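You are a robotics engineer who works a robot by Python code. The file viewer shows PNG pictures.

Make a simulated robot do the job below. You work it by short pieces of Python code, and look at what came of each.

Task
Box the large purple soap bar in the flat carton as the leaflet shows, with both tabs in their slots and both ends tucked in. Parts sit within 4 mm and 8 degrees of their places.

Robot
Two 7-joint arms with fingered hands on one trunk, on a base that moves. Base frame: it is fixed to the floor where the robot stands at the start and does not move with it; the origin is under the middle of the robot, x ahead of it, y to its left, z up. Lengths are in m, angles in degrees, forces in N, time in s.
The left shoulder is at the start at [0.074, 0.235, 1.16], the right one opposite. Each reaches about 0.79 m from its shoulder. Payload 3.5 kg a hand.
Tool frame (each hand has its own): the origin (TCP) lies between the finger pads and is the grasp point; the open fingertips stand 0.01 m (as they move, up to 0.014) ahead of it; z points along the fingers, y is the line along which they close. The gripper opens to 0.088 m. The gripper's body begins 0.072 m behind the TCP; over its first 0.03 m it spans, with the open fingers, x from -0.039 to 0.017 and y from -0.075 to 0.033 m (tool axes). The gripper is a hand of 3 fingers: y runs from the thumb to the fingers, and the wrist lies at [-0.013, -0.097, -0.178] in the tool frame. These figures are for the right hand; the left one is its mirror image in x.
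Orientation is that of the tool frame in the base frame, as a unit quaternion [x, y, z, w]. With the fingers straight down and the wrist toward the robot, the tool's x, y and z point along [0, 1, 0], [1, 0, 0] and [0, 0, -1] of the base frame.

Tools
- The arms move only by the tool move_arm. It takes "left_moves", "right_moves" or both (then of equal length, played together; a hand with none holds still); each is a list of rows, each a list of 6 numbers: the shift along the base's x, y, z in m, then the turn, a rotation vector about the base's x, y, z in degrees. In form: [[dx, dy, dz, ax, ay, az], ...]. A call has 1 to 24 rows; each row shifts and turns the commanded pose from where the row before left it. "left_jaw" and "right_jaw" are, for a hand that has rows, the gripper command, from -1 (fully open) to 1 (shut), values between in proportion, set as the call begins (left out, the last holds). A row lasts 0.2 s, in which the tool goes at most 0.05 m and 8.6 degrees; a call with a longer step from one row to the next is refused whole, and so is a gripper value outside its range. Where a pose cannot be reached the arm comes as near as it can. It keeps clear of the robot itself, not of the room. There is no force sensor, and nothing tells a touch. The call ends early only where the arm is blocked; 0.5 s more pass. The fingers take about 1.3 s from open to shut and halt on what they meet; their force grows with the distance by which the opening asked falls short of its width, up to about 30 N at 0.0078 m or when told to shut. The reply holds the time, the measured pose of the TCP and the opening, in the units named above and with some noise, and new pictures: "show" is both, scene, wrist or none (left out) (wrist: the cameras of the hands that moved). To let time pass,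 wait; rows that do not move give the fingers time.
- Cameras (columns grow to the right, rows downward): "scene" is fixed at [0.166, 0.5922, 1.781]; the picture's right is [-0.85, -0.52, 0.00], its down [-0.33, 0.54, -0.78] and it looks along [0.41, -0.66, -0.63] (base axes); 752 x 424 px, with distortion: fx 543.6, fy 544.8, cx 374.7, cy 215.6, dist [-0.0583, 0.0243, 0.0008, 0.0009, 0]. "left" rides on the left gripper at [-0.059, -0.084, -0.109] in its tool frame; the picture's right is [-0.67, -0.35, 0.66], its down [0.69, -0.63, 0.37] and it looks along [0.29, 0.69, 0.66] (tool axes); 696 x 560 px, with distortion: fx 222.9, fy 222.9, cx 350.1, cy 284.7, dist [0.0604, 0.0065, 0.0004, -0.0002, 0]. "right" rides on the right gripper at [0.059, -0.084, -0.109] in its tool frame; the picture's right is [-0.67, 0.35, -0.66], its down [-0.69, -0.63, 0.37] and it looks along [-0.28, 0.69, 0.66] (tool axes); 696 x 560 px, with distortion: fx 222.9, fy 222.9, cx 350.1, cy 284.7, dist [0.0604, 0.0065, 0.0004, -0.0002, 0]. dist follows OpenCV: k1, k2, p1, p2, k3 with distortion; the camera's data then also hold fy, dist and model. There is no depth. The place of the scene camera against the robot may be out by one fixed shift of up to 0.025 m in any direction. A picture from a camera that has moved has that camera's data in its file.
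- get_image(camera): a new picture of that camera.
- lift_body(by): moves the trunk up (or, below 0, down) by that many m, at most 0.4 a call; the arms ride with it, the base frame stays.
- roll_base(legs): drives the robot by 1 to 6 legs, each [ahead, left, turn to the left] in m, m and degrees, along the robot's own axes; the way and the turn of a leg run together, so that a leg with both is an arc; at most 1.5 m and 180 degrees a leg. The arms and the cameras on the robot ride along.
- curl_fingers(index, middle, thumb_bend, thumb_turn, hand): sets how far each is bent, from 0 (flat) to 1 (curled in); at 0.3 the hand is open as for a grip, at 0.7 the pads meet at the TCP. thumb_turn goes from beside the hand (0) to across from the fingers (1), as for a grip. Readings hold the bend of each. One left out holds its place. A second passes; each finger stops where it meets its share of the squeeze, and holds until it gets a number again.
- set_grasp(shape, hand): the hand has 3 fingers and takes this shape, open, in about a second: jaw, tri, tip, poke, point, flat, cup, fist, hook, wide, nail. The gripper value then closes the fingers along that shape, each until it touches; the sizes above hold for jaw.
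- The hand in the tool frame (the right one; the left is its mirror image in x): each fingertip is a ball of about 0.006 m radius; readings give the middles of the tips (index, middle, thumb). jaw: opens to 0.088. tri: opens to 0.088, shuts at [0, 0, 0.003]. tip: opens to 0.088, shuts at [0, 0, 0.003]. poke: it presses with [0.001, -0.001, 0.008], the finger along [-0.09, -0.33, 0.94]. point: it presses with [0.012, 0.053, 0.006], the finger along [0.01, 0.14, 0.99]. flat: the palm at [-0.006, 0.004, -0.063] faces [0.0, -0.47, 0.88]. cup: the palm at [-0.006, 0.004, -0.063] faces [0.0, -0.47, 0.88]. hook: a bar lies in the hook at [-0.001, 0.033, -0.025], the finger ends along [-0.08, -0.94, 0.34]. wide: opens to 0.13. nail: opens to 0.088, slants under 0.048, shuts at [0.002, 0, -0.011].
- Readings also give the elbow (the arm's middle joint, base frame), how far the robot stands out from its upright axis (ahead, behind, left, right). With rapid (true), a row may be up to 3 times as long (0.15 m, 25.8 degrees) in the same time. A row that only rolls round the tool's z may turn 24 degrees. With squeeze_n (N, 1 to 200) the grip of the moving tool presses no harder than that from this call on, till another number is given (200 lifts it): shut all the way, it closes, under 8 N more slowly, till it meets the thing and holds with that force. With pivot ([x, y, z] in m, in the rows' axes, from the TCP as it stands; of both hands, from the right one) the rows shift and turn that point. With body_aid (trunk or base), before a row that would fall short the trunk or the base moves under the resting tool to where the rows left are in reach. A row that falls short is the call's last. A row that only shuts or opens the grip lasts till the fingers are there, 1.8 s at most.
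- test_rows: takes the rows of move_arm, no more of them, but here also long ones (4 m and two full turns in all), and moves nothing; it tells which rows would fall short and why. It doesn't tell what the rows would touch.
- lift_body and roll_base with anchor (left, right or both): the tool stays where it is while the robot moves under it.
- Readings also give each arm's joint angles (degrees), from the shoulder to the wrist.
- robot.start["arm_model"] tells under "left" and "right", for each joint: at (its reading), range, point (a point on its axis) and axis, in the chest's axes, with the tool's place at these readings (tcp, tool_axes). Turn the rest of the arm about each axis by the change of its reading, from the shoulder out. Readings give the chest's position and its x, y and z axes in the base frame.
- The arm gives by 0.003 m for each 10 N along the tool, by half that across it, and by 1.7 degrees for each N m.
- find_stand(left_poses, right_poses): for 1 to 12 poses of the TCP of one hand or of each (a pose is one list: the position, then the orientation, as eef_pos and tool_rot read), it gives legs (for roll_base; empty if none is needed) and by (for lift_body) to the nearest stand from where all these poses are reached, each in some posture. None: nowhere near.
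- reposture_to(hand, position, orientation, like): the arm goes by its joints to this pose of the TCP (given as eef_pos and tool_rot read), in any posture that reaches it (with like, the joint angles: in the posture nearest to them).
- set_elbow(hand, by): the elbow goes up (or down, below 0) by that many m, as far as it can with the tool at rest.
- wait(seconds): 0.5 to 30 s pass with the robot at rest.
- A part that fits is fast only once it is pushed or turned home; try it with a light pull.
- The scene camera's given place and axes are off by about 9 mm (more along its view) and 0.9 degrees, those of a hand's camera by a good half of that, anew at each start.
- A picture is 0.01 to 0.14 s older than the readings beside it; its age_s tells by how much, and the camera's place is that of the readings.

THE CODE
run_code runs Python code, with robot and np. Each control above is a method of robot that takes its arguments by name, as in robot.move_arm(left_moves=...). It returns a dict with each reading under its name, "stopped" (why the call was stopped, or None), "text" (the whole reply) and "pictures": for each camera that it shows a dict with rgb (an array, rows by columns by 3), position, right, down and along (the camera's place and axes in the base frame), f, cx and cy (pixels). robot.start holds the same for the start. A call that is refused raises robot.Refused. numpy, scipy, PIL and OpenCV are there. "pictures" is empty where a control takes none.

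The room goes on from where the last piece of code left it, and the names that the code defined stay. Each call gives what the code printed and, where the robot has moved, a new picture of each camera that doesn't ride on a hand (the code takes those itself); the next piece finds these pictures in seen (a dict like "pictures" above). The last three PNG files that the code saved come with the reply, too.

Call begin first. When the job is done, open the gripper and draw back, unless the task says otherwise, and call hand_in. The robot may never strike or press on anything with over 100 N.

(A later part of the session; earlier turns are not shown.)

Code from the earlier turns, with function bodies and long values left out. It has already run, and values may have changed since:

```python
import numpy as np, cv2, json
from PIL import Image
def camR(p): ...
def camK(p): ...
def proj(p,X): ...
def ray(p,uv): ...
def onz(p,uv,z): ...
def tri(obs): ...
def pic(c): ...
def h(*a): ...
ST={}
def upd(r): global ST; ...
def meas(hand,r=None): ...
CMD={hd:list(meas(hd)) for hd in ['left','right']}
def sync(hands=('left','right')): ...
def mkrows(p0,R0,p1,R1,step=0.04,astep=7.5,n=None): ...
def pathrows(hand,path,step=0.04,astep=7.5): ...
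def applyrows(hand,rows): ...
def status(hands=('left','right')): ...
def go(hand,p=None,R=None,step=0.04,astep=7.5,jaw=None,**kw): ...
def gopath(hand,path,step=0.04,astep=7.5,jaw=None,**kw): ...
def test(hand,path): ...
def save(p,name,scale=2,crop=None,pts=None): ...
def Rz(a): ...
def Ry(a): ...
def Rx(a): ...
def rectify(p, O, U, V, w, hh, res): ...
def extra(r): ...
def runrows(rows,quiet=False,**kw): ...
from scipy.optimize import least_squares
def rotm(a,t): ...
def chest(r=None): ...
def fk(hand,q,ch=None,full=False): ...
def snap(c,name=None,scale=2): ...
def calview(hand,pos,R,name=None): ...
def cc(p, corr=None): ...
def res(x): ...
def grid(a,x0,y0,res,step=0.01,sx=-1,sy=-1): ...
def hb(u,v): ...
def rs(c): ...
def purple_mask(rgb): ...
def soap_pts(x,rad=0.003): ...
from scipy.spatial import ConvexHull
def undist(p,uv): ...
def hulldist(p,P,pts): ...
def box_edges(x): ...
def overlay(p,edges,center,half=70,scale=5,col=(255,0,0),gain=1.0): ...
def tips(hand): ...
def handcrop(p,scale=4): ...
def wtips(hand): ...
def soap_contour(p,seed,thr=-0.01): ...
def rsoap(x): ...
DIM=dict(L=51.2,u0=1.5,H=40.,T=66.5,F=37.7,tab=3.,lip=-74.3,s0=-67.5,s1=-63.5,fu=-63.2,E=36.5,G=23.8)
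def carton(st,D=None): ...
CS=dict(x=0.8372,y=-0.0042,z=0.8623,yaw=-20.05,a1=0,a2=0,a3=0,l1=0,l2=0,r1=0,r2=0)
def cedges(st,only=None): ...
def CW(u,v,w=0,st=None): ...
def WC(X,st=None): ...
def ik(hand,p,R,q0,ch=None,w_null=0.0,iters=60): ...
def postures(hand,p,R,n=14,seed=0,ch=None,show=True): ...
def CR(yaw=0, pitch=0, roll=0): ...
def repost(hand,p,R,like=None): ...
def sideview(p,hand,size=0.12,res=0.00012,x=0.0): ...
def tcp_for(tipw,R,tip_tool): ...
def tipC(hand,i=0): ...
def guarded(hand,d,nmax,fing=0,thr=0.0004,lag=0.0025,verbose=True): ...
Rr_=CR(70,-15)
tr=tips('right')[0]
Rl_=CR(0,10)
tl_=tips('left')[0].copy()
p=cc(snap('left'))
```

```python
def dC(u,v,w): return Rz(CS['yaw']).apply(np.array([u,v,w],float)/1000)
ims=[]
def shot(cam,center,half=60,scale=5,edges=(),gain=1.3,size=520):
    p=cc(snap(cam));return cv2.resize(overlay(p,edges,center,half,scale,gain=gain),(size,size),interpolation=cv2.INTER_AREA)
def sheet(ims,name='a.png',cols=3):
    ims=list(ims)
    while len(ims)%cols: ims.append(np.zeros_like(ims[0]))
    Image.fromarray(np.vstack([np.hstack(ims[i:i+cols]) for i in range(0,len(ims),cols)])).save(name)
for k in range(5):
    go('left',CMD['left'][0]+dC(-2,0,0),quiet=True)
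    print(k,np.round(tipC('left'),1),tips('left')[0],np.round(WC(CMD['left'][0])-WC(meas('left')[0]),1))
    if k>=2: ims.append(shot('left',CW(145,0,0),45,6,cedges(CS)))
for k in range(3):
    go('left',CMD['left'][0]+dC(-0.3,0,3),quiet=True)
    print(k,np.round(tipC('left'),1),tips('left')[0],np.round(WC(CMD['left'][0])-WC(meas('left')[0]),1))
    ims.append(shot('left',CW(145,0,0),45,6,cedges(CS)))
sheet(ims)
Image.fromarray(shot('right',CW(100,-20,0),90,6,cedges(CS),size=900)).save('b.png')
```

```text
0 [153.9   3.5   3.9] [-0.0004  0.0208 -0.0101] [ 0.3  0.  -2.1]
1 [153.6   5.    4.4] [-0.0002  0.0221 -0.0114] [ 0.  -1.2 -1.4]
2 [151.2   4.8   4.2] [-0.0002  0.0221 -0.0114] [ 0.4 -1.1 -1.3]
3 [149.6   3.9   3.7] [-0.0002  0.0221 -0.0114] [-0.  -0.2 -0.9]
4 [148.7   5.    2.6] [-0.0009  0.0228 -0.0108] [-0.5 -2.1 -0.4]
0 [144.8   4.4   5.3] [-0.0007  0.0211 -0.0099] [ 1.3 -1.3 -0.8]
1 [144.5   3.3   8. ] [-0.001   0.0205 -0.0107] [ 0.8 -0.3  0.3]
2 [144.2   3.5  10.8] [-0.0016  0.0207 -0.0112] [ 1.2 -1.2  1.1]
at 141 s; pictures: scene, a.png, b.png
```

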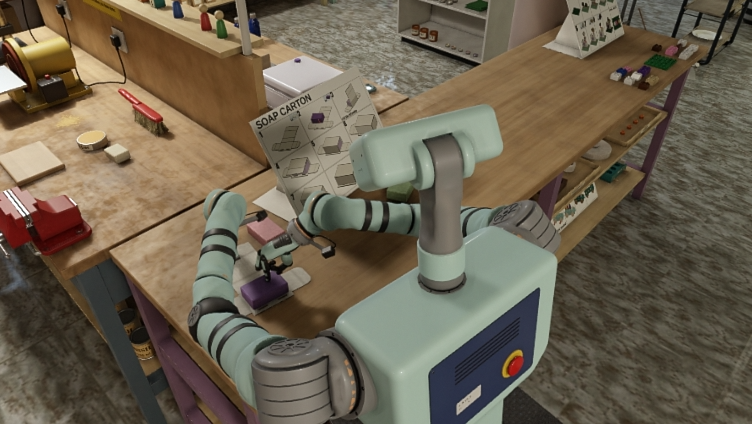

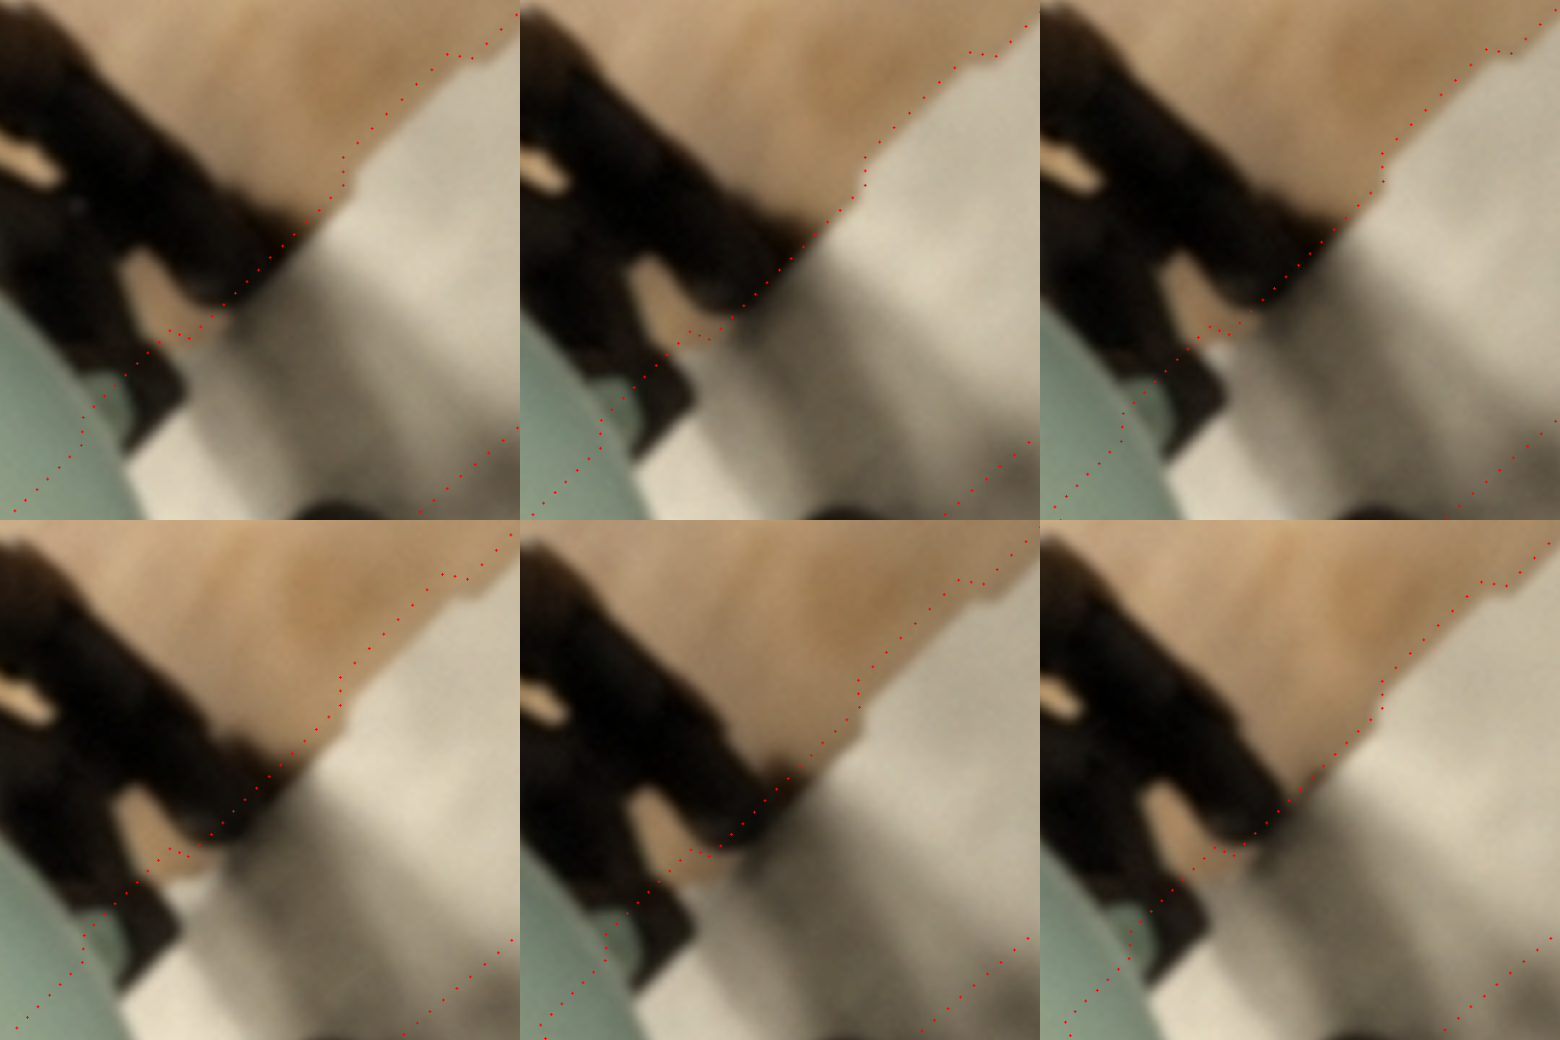

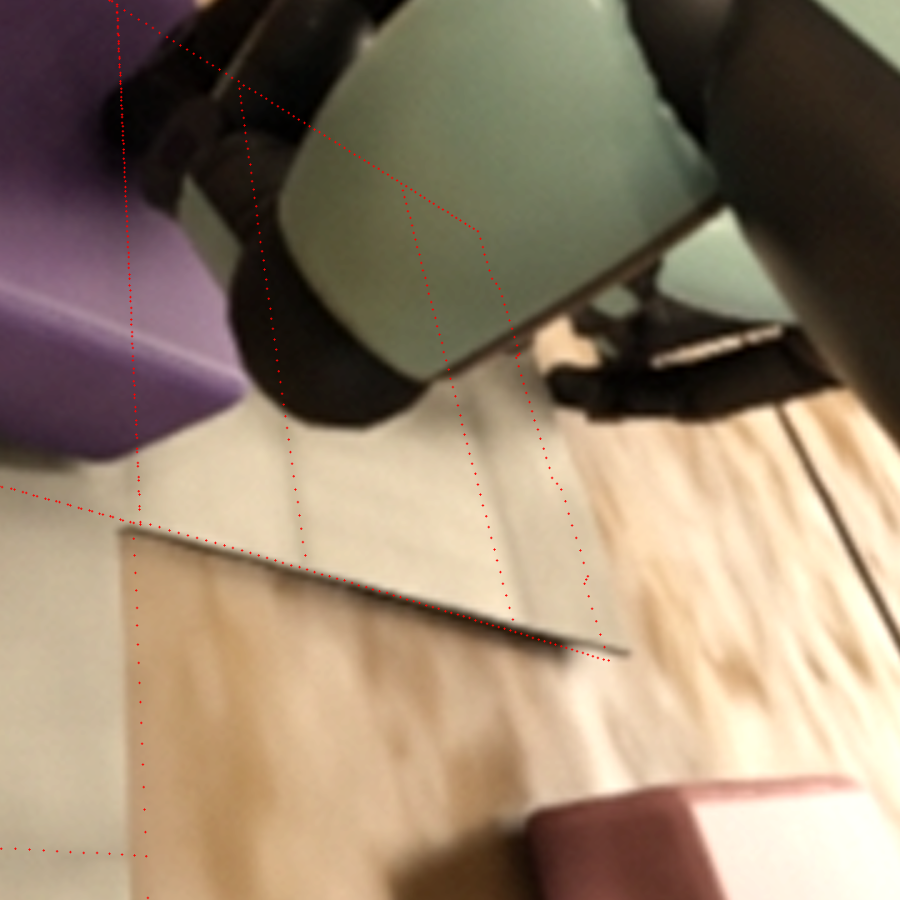

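```python
SOAPC=dict(u=-33.0,v=0.0,yaw=0.0,l=90.,w=56.,h=31.)
def sedges(st=None,sc=None):
    st=st or CS;sc=sc or SOAPC
    return box_edges(np.r_[CW(sc['u'],sc['v'],0,st)[:2],st['yaw']+sc['yaw'],sc['l']/1000,sc['w']/1000,sc['h']/1000,st['z']])
print(tipC('right'),WC(CMD['right'][0])-WC(meas('right')[0]))
Image.fromarray(shot('right',CW(-20,-20,0),150,4,cedges(CS)+sedges(),size=1200)).save('a.png')
Image.fromarray(shot('scene',CW(-20,-20,0),60,8,cedges(CS)+sedges(),size=960)).save('b.png')
```

```text
[-33.8979 -12.1778  36.8207] [ 2.0024 -0.1398 -2.2728]
at 141 s; pictures: a.png, b.png
```

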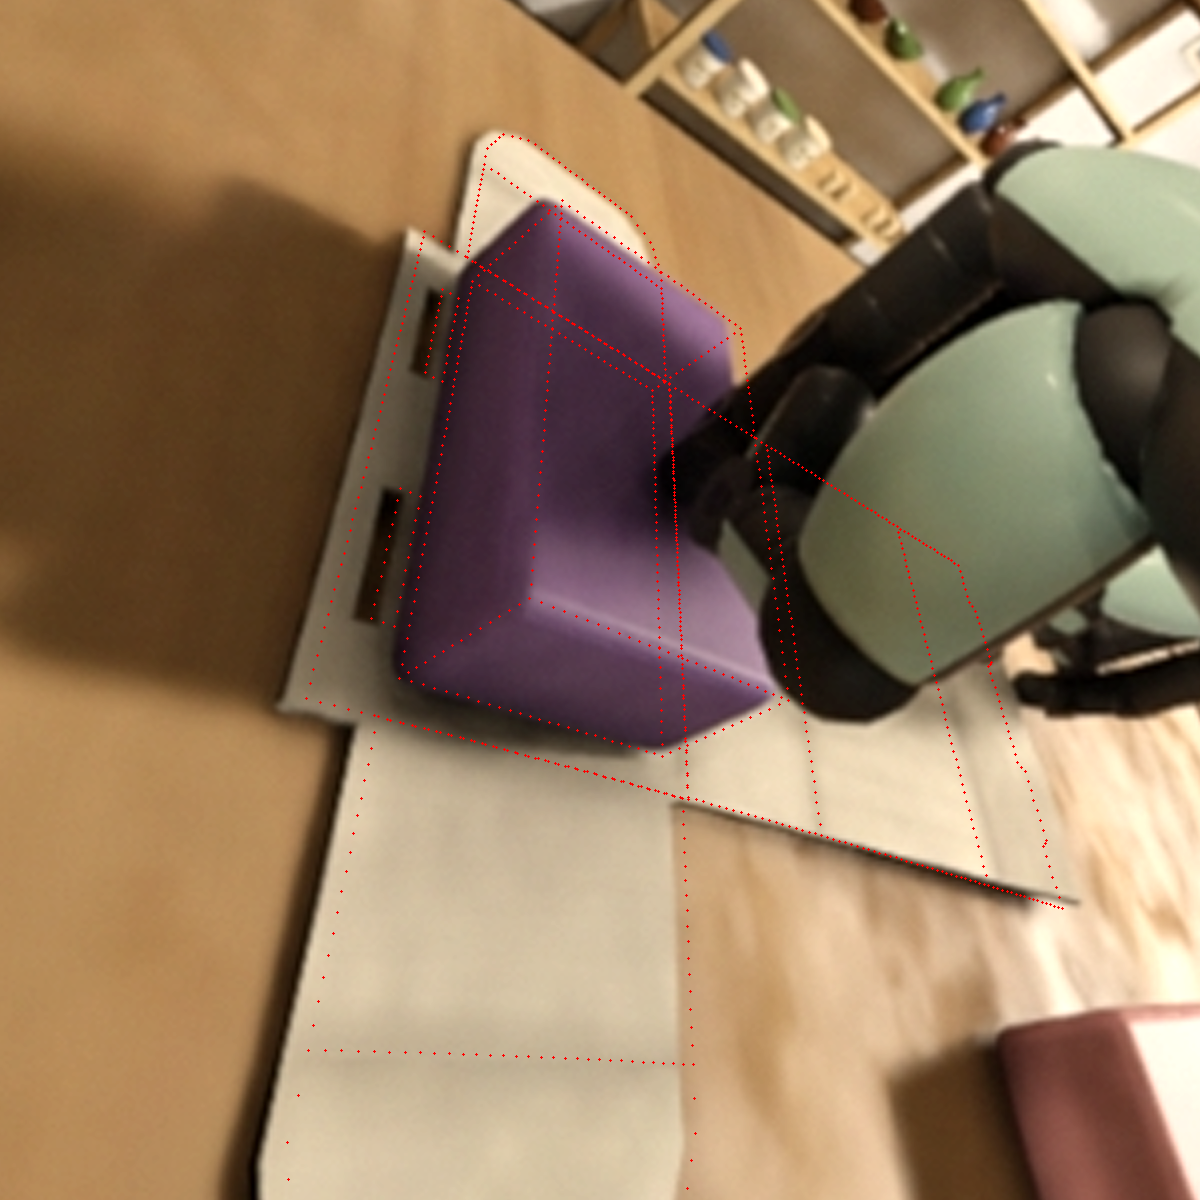

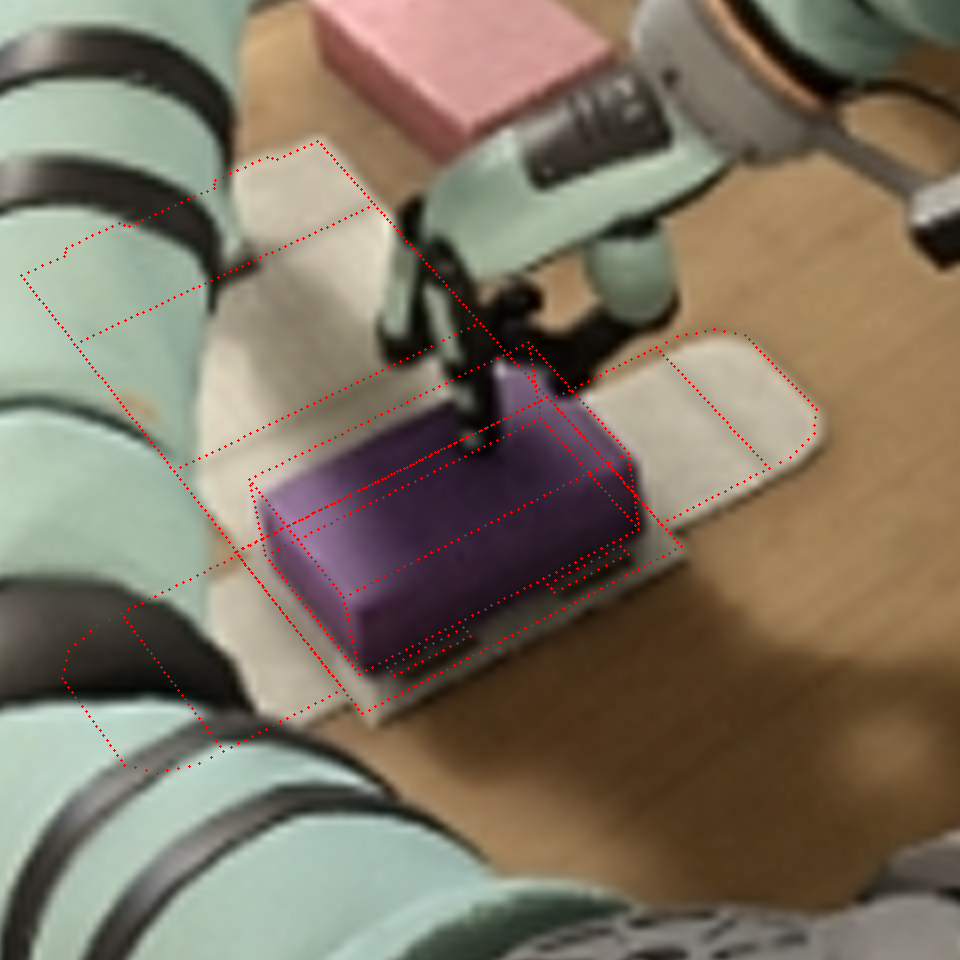

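```python
CS['x'],CS['y']=CW(-3.5,0,0)[:2]
SOAPC['u']=-31.7
def cmdtip(hand,tt): 
    p,R=CMD[hand];return WC(p+R.apply(tt))
tl_=np.array([-0.001,0.0212,-0.011])
c=cmdtip('left',tl_);print(c)
r0=np.hypot(c[0]-1.5,c[2]);th0=np.degrees(np.arctan2(c[2],c[0]-1.5));print(r0,th0)
def arcpose(th,r,pitch,v=c[1]):
    R=CR(0,pitch);return tcp_for(CW(1.5+r*np.cos(np.radians(th)),v,r*np.sin(np.radians(th))),R,tl_),R
ims=[]
for tgt in (12,20,28):
    ths=np.arange(th0+2,tgt+0.1,2);
    path=[arcpose(t,r0-0.07*(t-4.3),10-0.5*(t-4.3)) for t in ths];th0=ths[-1]
    gopath('left',path,quiet=True);print(np.round(tipC('left'),1),tips('left')[0])
    st=dict(CS,a1=th0-1.7)
    ims.append(shot('left',wtips('left')[0],70,5,cedges(st)));ims.append(shot('right',CW(80,-30,20),100,5,cedges(st)))
sheet(ims[::2]+ims[1::2])
```

```text
[149.2967   2.9     11.519 ]
148.2448831168283 4.4565230715939865
[145.2   3.7  26.3] [-0.0017  0.021  -0.0102]
[141.1   3.2  46.5] [-0.0018  0.0217 -0.011 ]
[131.4   3.2  66.5] [-0.0018  0.0217 -0.011 ]
at 144 s; pictures: scene, a.png
```

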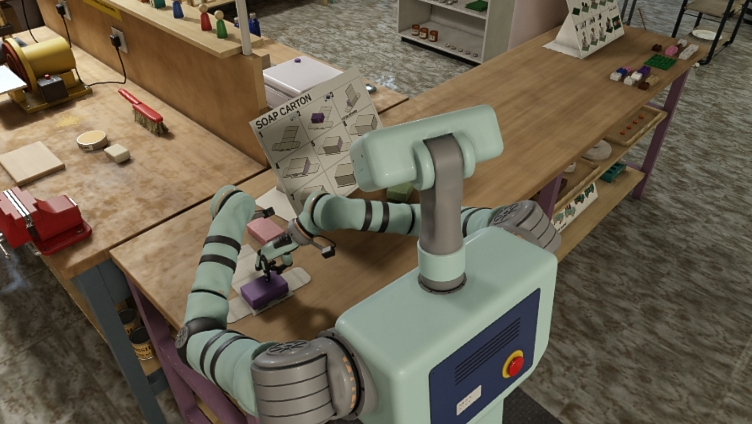

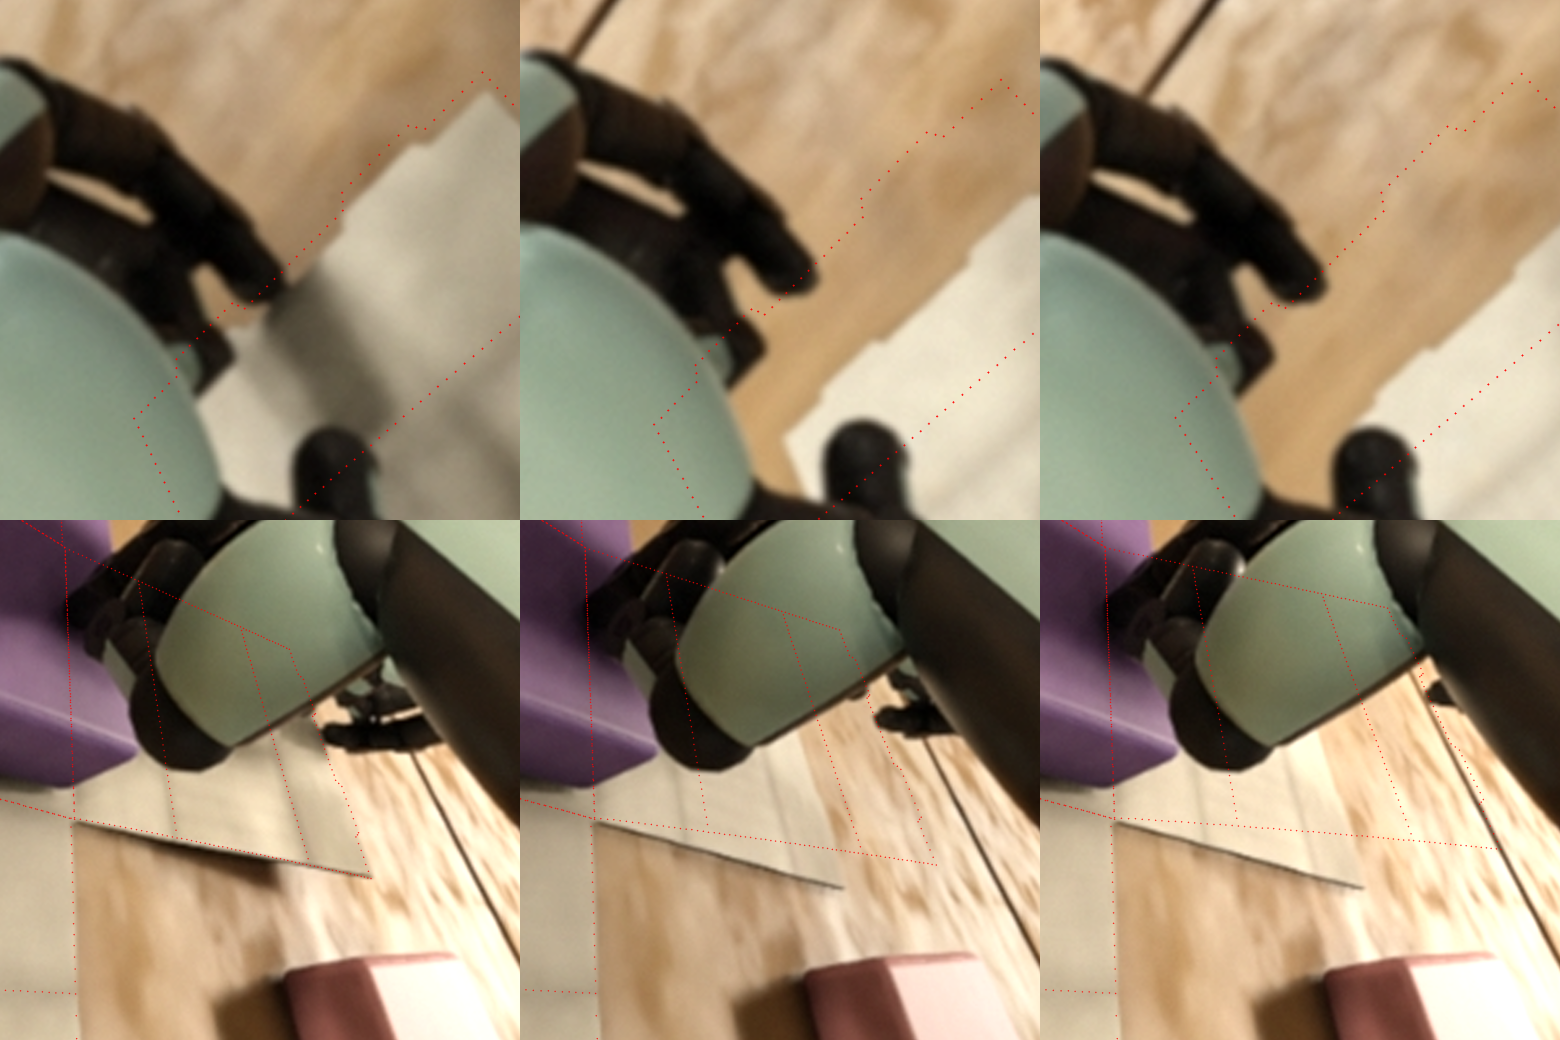

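```python
import time; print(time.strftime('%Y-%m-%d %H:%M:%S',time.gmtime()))
go('right',CMD['right'][0]+[0,0,0.03],step=0.01)
go('right',CW(10,-110,60),CR(45,-10))
from scipy.ndimage import map_coordinates
from matplotlib.path import Path as MPath
```

```text
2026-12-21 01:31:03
right pos [ 0.8005 -0.0084  0.9298] err mm [-0.6 -0.1  0.5] rot err [ 0.  -0.  -0.1] w 0.0 q [58.4, 29.0, -43.0, 99.7, 81.0, -68.2, 14.0]
right pos [ 0.8045 -0.1114  0.9222] err mm [-1.1 -1.6 -0.1] rot err [ 0.1 -0.  -0.3] w 0.0 q [54.2, 38.5, -40.2, 106.6, 68.7, -76.0, 40.8]
Traceback (most recent call last):
  File "code37", line 6, in <module>
    from matplotlib.path import Path as MPath
ModuleNotFoundError: No module named 'matplotlib'
at 146 s; pictures: scene
```

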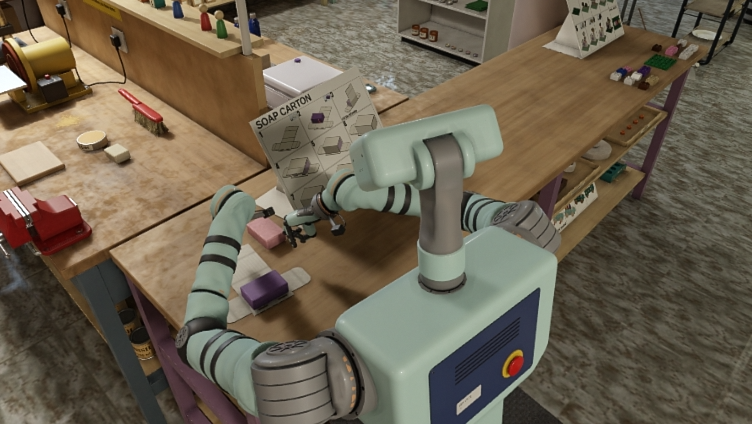

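```python
from scipy.ndimage import map_coordinates
def fproj(p,X):
    Xc=(X-p['position'])@camR(p).T
    z=np.maximum(Xc[...,2],1e-4);x=Xc[...,0]/z;y=Xc[...,1]/z
    k1,k2,p1,p2,k3=p['dist'];r2=np.minimum(x*x+y*y,20)
    f=1+k1*r2+k2*r2*r2
    return np.stack([(x*f+2*p1*x*y+p2*(r2+2*x*x))*p['f']+p['cx'],(y*f+p1*(r2+2*y*y)+2*p2*x*y)*p['fy']+p['cy']],-1)
def soapfaces(st):
    sc=SOAPC;R=Rz(st['yaw']+sc['yaw']);c=CW(sc['u'],sc['v'],0,st);a,b,hh=sc['w']/2000-.001,sc['l']/2000-.001,sc['h']/1000-.001
    V=lambda i,j,k:R.apply([i*a,j*b,k*hh])+c
    return [np.array(f) for f in ([V(-1,-1,1),V(1,-1,1),V(1,1,1),V(-1,1,1)],[V(-1,-1,0),V(-1,1,0),V(-1,1,1),V(-1,-1,1)],[V(1,-1,0),V(1,1,0),V(1,1,1),V(1,-1,1)],[V(-1,1,0),V(1,1,0),V(1,1,1),V(-1,1,1)],[V(-1,-1,0),V(1,-1,0),V(1,-1,1),V(-1,-1,1)])]
def visible(C,X,polys):
    vis=np.ones(len(X),bool);D=X-C
    for P in polys:
        e1=P[1]-P[0];n=np.cross(e1,P[-1]-P[0]);n/=np.linalg.norm(n);e1=e1/np.linalg.norm(e1);e2=np.cross(n,e1)
        den=D@n;t=((P[0]-C)@n)/np.where(abs(den)<1e-9,1e-9,den)
        H=C+D*t[:,None];q=np.c_[(H-P[0])@e1,(H-P[0])@e2];pp=np.c_[(P-P[0])@e1,(P-P[0])@e2]
        E=ConvexHull(pp).equations
        ins=(q@E[:,:2].T+E[:,2]).max(1)<-1e-4
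        vis&=~(ins&(t>0)&((1-t)*np.linalg.norm(D,axis=1)>0.0012))
    return vis
HINGE={('base',2):'a1',('back',0):'a1',('back',2):'a2',('top',0):'a2',('top',2):'a3',('front',0):'a3',('lflap',0):'l1',('lflap',2):'l2',('ltongue',0):'l2',('rflap',0):'r1',('rflap',2):'r2',('rtongue',0):'r2'}
def samples(st,panels=None):
    P=carton(st);out=[]
    for k,v in P.items():
        if panels and k not in panels: continue
        for i in range(len(v)):
            if (k,i) in HINGE and (abs(st[HINGE[k,i]])<35 or i==2): continue
            ln=np.linalg.norm(v[(i+1)%len(v)]-v[i])
            if ln<0.006: continue
            n=int(ln/0.003)
            for t in (np.arange(n)+.5)/n:
                if k=='base' and i in (1,3) and (t if i==1 else 1-t)>0.13: continue
                if min(t,1-t)*ln>0.0012: out.append((k,i,t))
    return out
def spoints(st,sm):
    P=carton(st,dict(DIM,**{k:v for k,v in st.items() if k in DIM}))
    A=np.array([P[k][i] for k,i,t in sm]);B=np.array([P[k][(i+1)%len(P[k])] for k,i,t in sm]);t=np.array([s[2] for s in sm])[:,None]
    return A+(B-A)*t,(B-A)/np.linalg.norm(B-A,axis=1)[:,None]
def fit(st,keys,views,panels=None,rads=(6,4,2.5,2),manual=(),shift=True,verbose=True,wm=4.):
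    st=dict(st)
    for k in keys:
        if k not in st: st[k]=DIM.get(k,0.)
    sc=np.array([0.001 if k in 'xyz' else 1. for k in keys]);nv=len(views)
    off=np.zeros((nv,3));x0=np.array([st[k] for k in keys],float)
    def vw(j,o): return dict(views[j],position=views[j]['position']+o[j]*0.001)
    for rad in rads:
        sm=samples(st,panels);X,T=spoints(st,sm);polys=[v for k,v in carton(st).items() if not k.startswith('slot')]+soapfaces(st);data=[]
        for j in range(nv):
            p=vw(j,off)
            if rad==0: data.append((np.zeros(len(X),bool),np.zeros((len(X),2)),np.zeros((len(X),2)),np.zeros(len(X))));continue
            uv=fproj(p,X);d=fproj(p,X+T*0.0005)-uv;d/=np.linalg.norm(d,axis=1)[:,None]+1e-9;n=np.c_[-d[:,1],d[:,0]]
            r=rad*(0.5 if p['cam']=='scene' else 1)
            s=np.arange(-r-2,r+2.01,0.25);G=uv[:,None]+n[:,None]*s[None,:,None]
            img=cv2.GaussianBlur(p['rgb'].astype(np.float32),(0,0),0.6)
            c=np.stack([map_coordinates(img[...,k],[G[...,1],G[...,0]],order=1,mode='nearest') for k in range(3)],-1)
            cl=(c/255.)**1.0
            g=np.linalg.norm((cl[:,10:-6]-cl[:,6:-10])*[0.6,0.8,1.4],axis=-1)
            def isc(c):
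                S=c.sum(-1)+1e-6;return ((c[...,0]-c[...,2])/S<0.115)&((c[...,0]-c[...,1])/S>-0.008)&((c[...,1]-c[...,2])/S>0.015)&(S>110)
            ok=isc(c[:,:-16])|isc(c[:,16:])
            g=g*ok*np.exp(-0.5*(s[8:-8]/(r*1.2))**2)
            b=g.argmax(1);gm=g.max(1)
            H,W=img.shape[:2]
            m=(gm>0.025)&(b>0)&(b<g.shape[1]-1)&visible(p['position'],X,polys)&(uv[:,0]>3)&(uv[:,0]<W-4)&(uv[:,1]>3)&(uv[:,1]<H-4)&(((X-p['position'])@p['along'])>0.02)
            data.append((m,uv+n*s[8:-8][b][:,None],n,np.minimum(gm/0.08,1)))
        def res(x):
            s2=dict(st,**dict(zip(keys,x[:len(keys)]*sc)));o=x[len(keys):].reshape(nv,3) if shift else off
            X,_=spoints(s2,sm);out=[]
            for j,(m,tg,n,w) in enumerate(data):
                out.append(((fproj(vw(j,o),X[m])-tg[m])*n[m]).sum(1)*w[m])
            if manual:
                P=carton(s2)
                for j,k,i,uv in manual: out.append(wm*(fproj(vw(j,o),P[k][i][None])[0]-uv)*0.5)
            out.append((x[:len(keys)]-x0/sc)*0.02)
            if shift: out.append(np.repeat(o.ravel()*0.7,6))
            return np.concatenate(out)
        xx=np.array([st[k] for k in keys])/sc
        if shift: xx=np.r_[xx,off.ravel()]
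        s=least_squares(res,xx,loss='cauchy' if rad else 'linear',f_scale=max(0.5,rad/4),diff_step=None,max_nfev=15)
        st.update(zip(keys,[float(v) for v in s.x[:len(keys)]*sc]))
        if shift: off=s.x[len(keys):].reshape(nv,3)
    if verbose: print({k:round(st[k],4 if k in 'xyz' else 1) for k in keys},'n',[int(d[0].sum()) for d in data],'med',round(float(np.median(abs(s.fun))),2),'off',np.round(off,1).tolist())
    global FV;FV=[vw(j,off) for j in range(nv)]
    return st
def vis_overlay(p,st,center,half,scale,gain=1.2,soap=True,extra_pts=None):
    a=overlay(p,[],center,half,scale,gain=gain);u,v=proj(p,center)[0];x0=int(u-half);y0=int(v-half)
    polys=[v for k,v in carton(st).items() if not k.startswith('slot')]+soapfaces(st)
    for E,col in ((cedges(st),(255,0,0)),(sedges(st) if soap else [],(0,255,255))):
        if not len(E): continue
        X=np.vstack([np.linspace(A,B,max(2,int(np.linalg.norm(A-B)/0.002))) for A,B in E])
        X=X[visible(p['position'],X,polys)&(((X-p['position'])@p['along'])>0.01)]
        for uu,vv in fproj(p,X):
            if abs(uu)<3000 and abs(vv)<3000: cv2.circle(a,(int((uu-x0+.5)*scale),int((vv-y0+.5)*scale)),1,col,-1)
    if extra_pts is not None:
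        for uu,vv in fproj(p,np.atleast_2d(extra_pts)): cv2.circle(a,(int((uu-x0+.5)*scale),int((vv-y0+.5)*scale)),5,(0,255,0),1)
    return a
ZO={}
def show(views,st,center,radius=0.10,size=780,name='a.png',cols=2,lines=True,gain=1.2):
    ims=[]
    for j,p in enumerate(views):
        d=(center-p['position']);half=int(min(260,max(20,p['f']*radius/max(d@p['along'],0.03))))
        scale=int(np.ceil(size/(2*half)))
        a=vis_overlay(p,st,center,half,scale,gain) if lines else overlay(p,[],center,half,scale,gain=gain)
        ims.append(cv2.resize(a,(size,size),interpolation=cv2.INTER_AREA))
        u,v=proj(p,center)[0];ZO[j]=(int(u-half),int(v-half),size/(2*half),(j%cols)*size,(j//cols)*size)
    sheet(ims,name,min(cols,len(ims)))
def zuv(j,x,y):
    x0,y0,s,ox,oy=ZO[j];return np.array([x0+(x-ox+.5)/s-.5,y0+(y-oy+.5)/s-.5])
def look(*cams): return [cc(snap(c)) for c in cams]
V=look('right','left','scene')
CS=fit(CS,['x','y','yaw','a1'],V)
show(FV,CS,CW(40,0,0),0.13)
```

```text
{'x': 0.8334, 'y': -0.0024, 'yaw': -19.7, 'a1': 0.8} n [216, 103, 185] med 0.22 off [[-0.6, 0.4, 2.2], [2.3, -0.6, -0.2], [0.2, 0.0, 0.2]]
at 146 s; pictures: a.png
```

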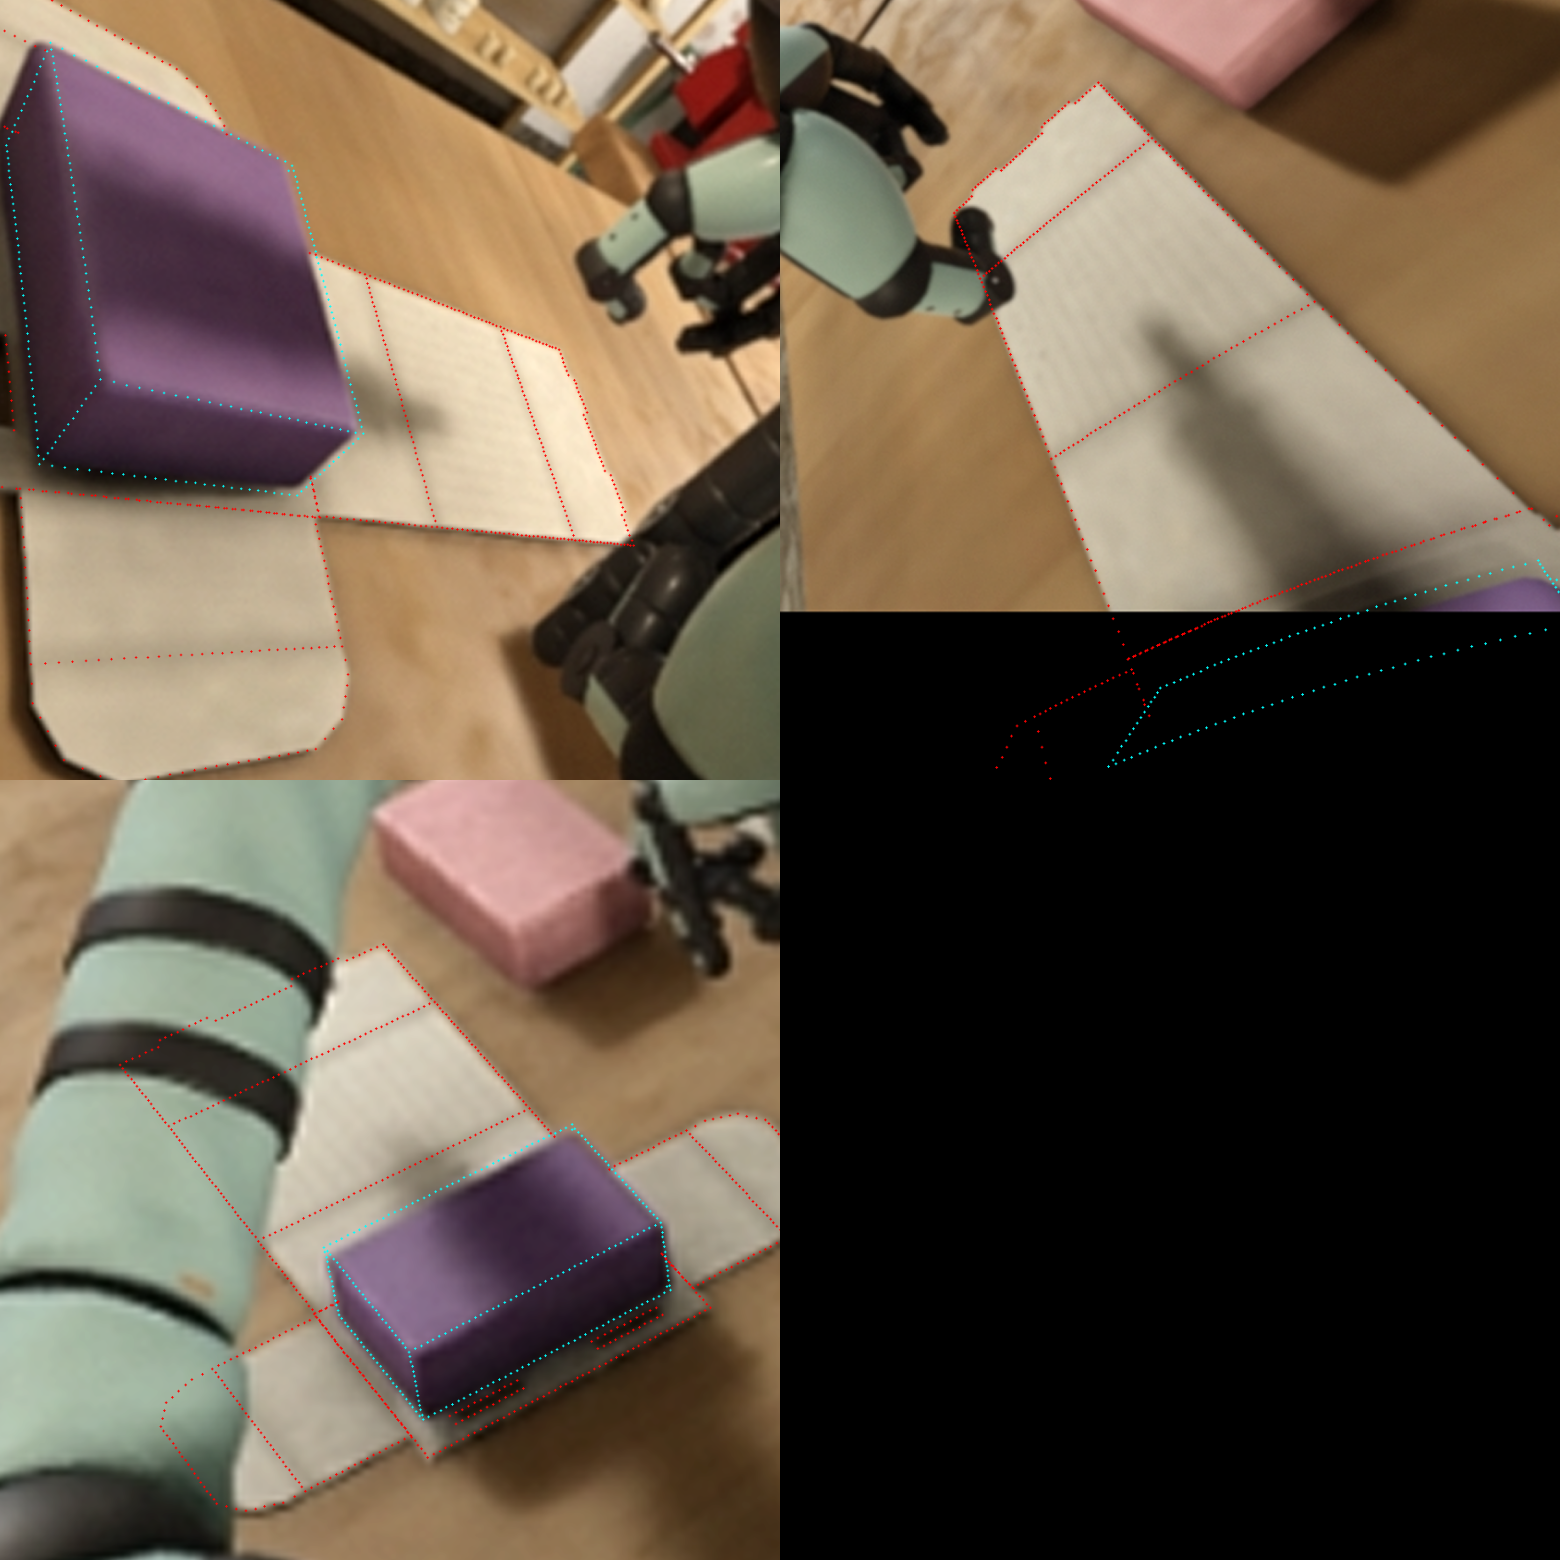

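```python
CS['a1']=0
Rl_=CR(0,10)
gopath('left',[(tcp_for(CW(160,2,40),Rl_,tl_),Rl_),(tcp_for(CW(158,2,12),Rl_,tl_),Rl_)],step=0.02)
go('left',tcp_for(CW(157,2,2.0),Rl_,tl_),step=0.003)
print(tipC('left'),tips('left')[0])
go('left',tcp_for(CW(146.5,2,2.0),Rl_,tl_),step=0.002)
print(tipC('left'),tips('left')[0])
V=look('right','left','scene');s1=fit(CS,['x','y','yaw','a1'],V)
go('left',tcp_for(CW(145,2,14),Rl_,tl_),step=0.003)
print(tipC('left'),tips('left')[0])
V=look('right','left','scene');s2=fit(dict(s1,a1=4),['x','y','yaw','a1'],V)
print(WC([s2['x'],s2['y'],s2['z']]))
show(FV[:2],s2,CW(130,0,5),0.07)
```

```text
left pos [ 0.9605 -0.0433  0.8671] err mm [-1.2  2.  -0. ] rot err [ 0.2  0.1 -0. ] w 0.0309 q [70.8, 14.1, -32.1, 52.1, 56.0, -92.4, 61.4]
left pos [ 0.9598 -0.0436  0.858 ] err mm [-0.9  1.3  0.9] rot err [-0.1  0.1 -0. ] w 0.0311 q [70.1, 13.9, -32.5, 51.7, 55.2, -90.8, 60.9]
[156.1673   2.1337   2.7562] [-0.0018  0.0217 -0.011 ]
left pos [ 0.95   -0.0393  0.859 ] err mm [-0.9  2.1  1.9] rot err [-0.  -0.2 -0. ] w 0.0318 q [67.8, 14.8, -32.3, 57.0, 55.5, -94.0, 63.7]
[145.9045   3.4498   3.4631] [-0.0012  0.0222 -0.0107]
{'x': 0.8311, 'y': -0.0018, 'yaw': -19.4, 'a1': 0.2} n [209, 86, 173] med 0.22 off [[0.0, 0.1, 0.2], [1.8, -0.0, -2.2], [-0.3, -0.1, -0.1]]
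left pos [ 0.9501 -0.0392  0.8705] err mm [0.7 1.7 1.4] rot err [ 0.1  0.  -0. ] w 0.0306 q [68.2, 15.1, -31.4, 58.3, 56.8, -96.6, 64.5]
[144.2334   3.8733  14.6627] [-0.0009  0.0205 -0.0102]
{'x': 0.8295, 'y': -0.0015, 'yaw': -19.3, 'a1': 1.7} n [205, 90, 174] med 0.23 off [[0.1, -0.1, 0.2], [2.0, 1.1, -0.5], [-0.4, -0.2, 0.0]]
[-3.9399 -0.4612  0.    ]
at 152 s; pictures: scene, a.png
```

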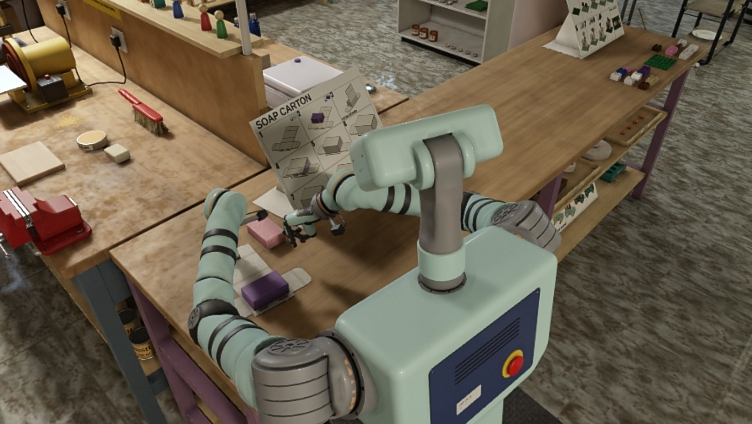

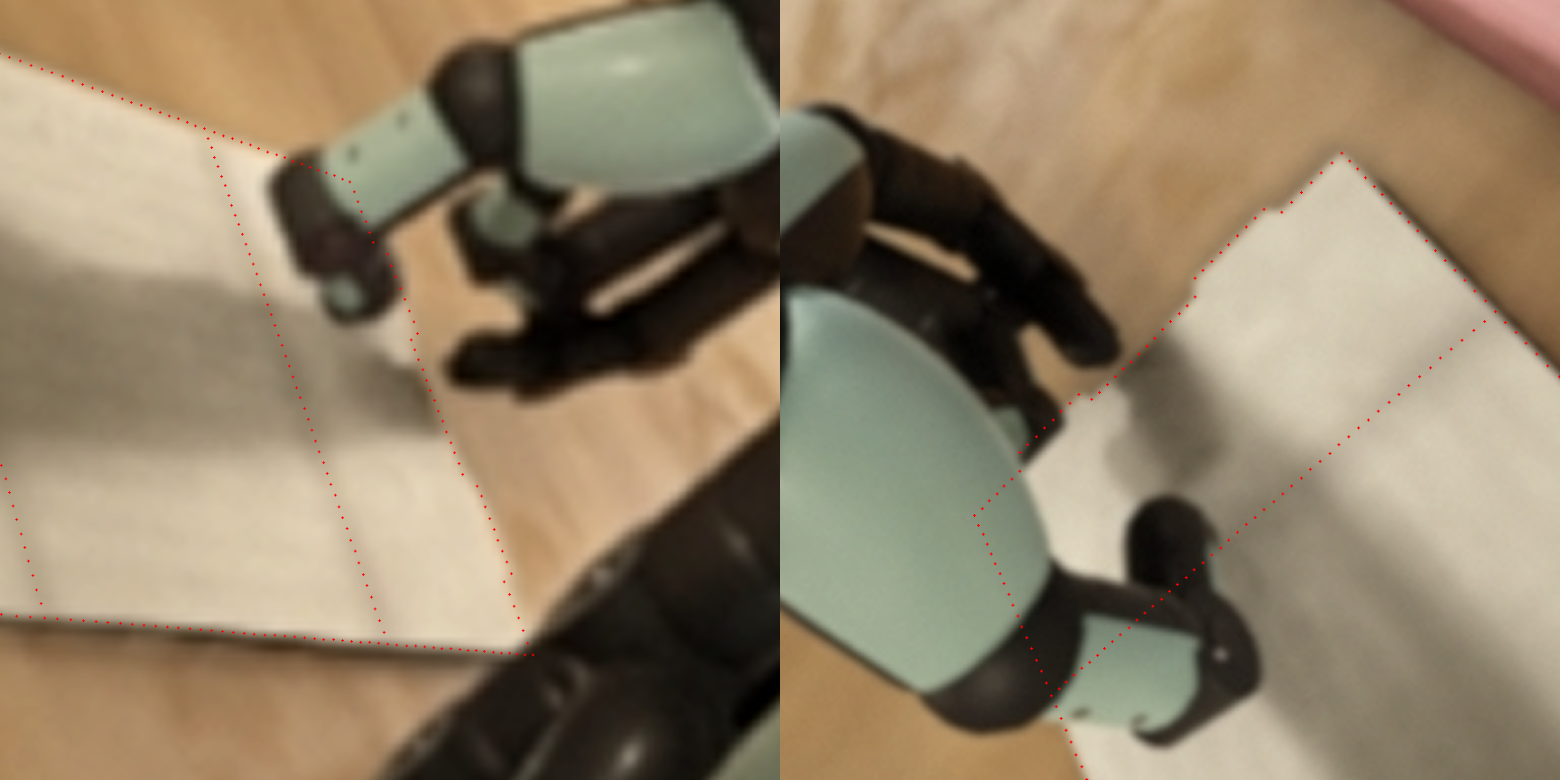

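```python
CS.update(x=s2['x'],y=s2['y'],yaw=s2['yaw'],a1=0)
go('left',CMD['left'][0]+[0,0,0.07])
print(test('left',[(CW(75,0,80),CR(-45,0)),(CW(75,0,80),CR(-90,0)),(CW(75,0,0),CR(-90,0))])['text'])
postures('left',CW(75,0,5),CR(-90,0))
upd(robot.set_grasp(shape='wide',hand='left'));print(ST['left_bend'],tips('left').tolist(),ST['left_width'])
for j in (-0.85,-0.7,-0.55,-0.4):
    upd(robot.move_arm(left_moves=[[0]*6],left_jaw=j));print(j,ST['left_bend'],tips('left').tolist(),ST['left_width'])
```

```text
left pos [ 0.9492 -0.0365  0.9417] err mm [-0.2  4.4  2.6] rot err [ 0.  -0.1 -0. ] w 0.0307 q [73.3, 17.4, -28.6, 62.9, 64.9, -108.8, 69.9]
every row is in reach
left fingertips at the last pose, as now bent (base frame): [[0.892, -0.044, 0.873], [0.909, -0.024, 0.901], [0.906, -0.004, 0.875]]
    [  67.   18.  -24.   50.  103. -101.  -35.] margin 41 elbow [0.72 0.24 1.02]
    [ 91.  33. -97.  50. -53.  64.  86.] margin 48 elbow [0.75 0.26 1.14]
    [ 79. -14.  67.  50. 119. 127.  36.] margin 9 elbow [0.66 0.11 1.04]
    [  91.  -16.   97.   51.   -1. -118.  -69.] margin 7 elbow [0.66 0.09 1.08]
    [ 106.   25. -139.   50. -148.  -60.  -83.] margin 8 elbow [0.74 0.21 1.19]
    [  65.    4.    9.   50.   79. -119.  -35.] margin 27 elbow [0.69 0.19 1.  ]
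    [  75.   29.  -54.   50. -104.   83.   91.] margin 48 elbow [0.74 0.26 1.07]
[0.14, 0.19, 0.0, 1.0] [[-0.0059, 0.0696, -0.0119], [0.0105, 0.0659, -0.0089], [0.0001, -0.0682, -0.0112]] 0.1263
-0.85 [0.19, 0.19, 0.0, 1.0] [[-0.005, 0.065, -0.0083], [0.0105, 0.0662, -0.0074], [-0.0004, -0.0639, -0.0079]] 0.1214
-0.7 [0.23, 0.23, 0.0, 1.0] [[-0.0053, 0.0597, -0.0048], [0.0103, 0.0615, -0.0025], [0.0004, -0.0607, -0.005]] 0.1115
-0.55 [0.29, 0.27, 0.14, 0.98] [[-0.005, 0.0529, -0.0005], [0.0091, 0.0548, 0.0003], [0.0, -0.0545, -0.0008]] 0.0995
-0.4 [0.33, 0.3, 0.37, 0.98] [[-0.0047, 0.0467, 0.003], [0.0097, 0.049, 0.0019], [0.0003, -0.0445, 0.0038]] 0.0792
at 158 s; pictures: scene
```

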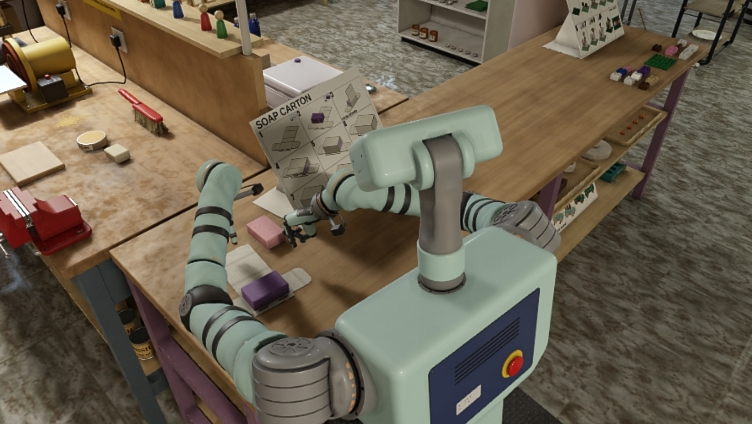

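```python
go('right',CW(-20,-140,70),CR(45,-10))
gopath('left',[(CW(75,0,80),CR(-45,0)),(CW(75,0,70),CR(-90,0))],jaw=-0.68)
go('left',CW(75,0,15),step=0.02)
V=look('right','left','scene');CS=fit(CS,['x','y','yaw'],V)
print(np.round(WC(wtips('left')),1),ST['left_width'])
show(FV[:2],CS,CW(75,0,5),0.09)
```

```text
right pos [ 0.7633 -0.1282  0.9336] err mm [-1.1 -1.2  1.3] rot err [ 0.1 -0.  -0. ] w 0.0 q [50.1, 45.0, -37.1, 116.3, 72.2, -78.2, 42.7]
left pos [ 0.9006 -0.023   0.9314] err mm [ 0.3  3.3 -0.9] rot err [0.1 0.5 0.2] w 0.109 q [69.9, 21.4, -21.4, 56.9, 109.0, -110.4, -23.2]
left pos [ 0.9015 -0.0252  0.8777] err mm [1.2 1.1 0.4] rot err [ 0.1 -0.   0.1] w 0.109 q [66.2, 19.0, -21.6, 53.4, 103.3, -104.7, -31.1]
{'x': 0.8296, 'y': -0.0001, 'yaw': -19.4} n [198, 137, 241] med 0.27 off [[-1.8, 0.1, -0.6], [0.6, -0.4, -2.0], [-0.1, 1.9, -0.1]]
[[ 71.6 -59.8  18.8]
 [ 86.1 -61.   18.7]
 [ 76.   60.2  19.2]] 0.109
at 166 s; pictures: scene, a.png
```

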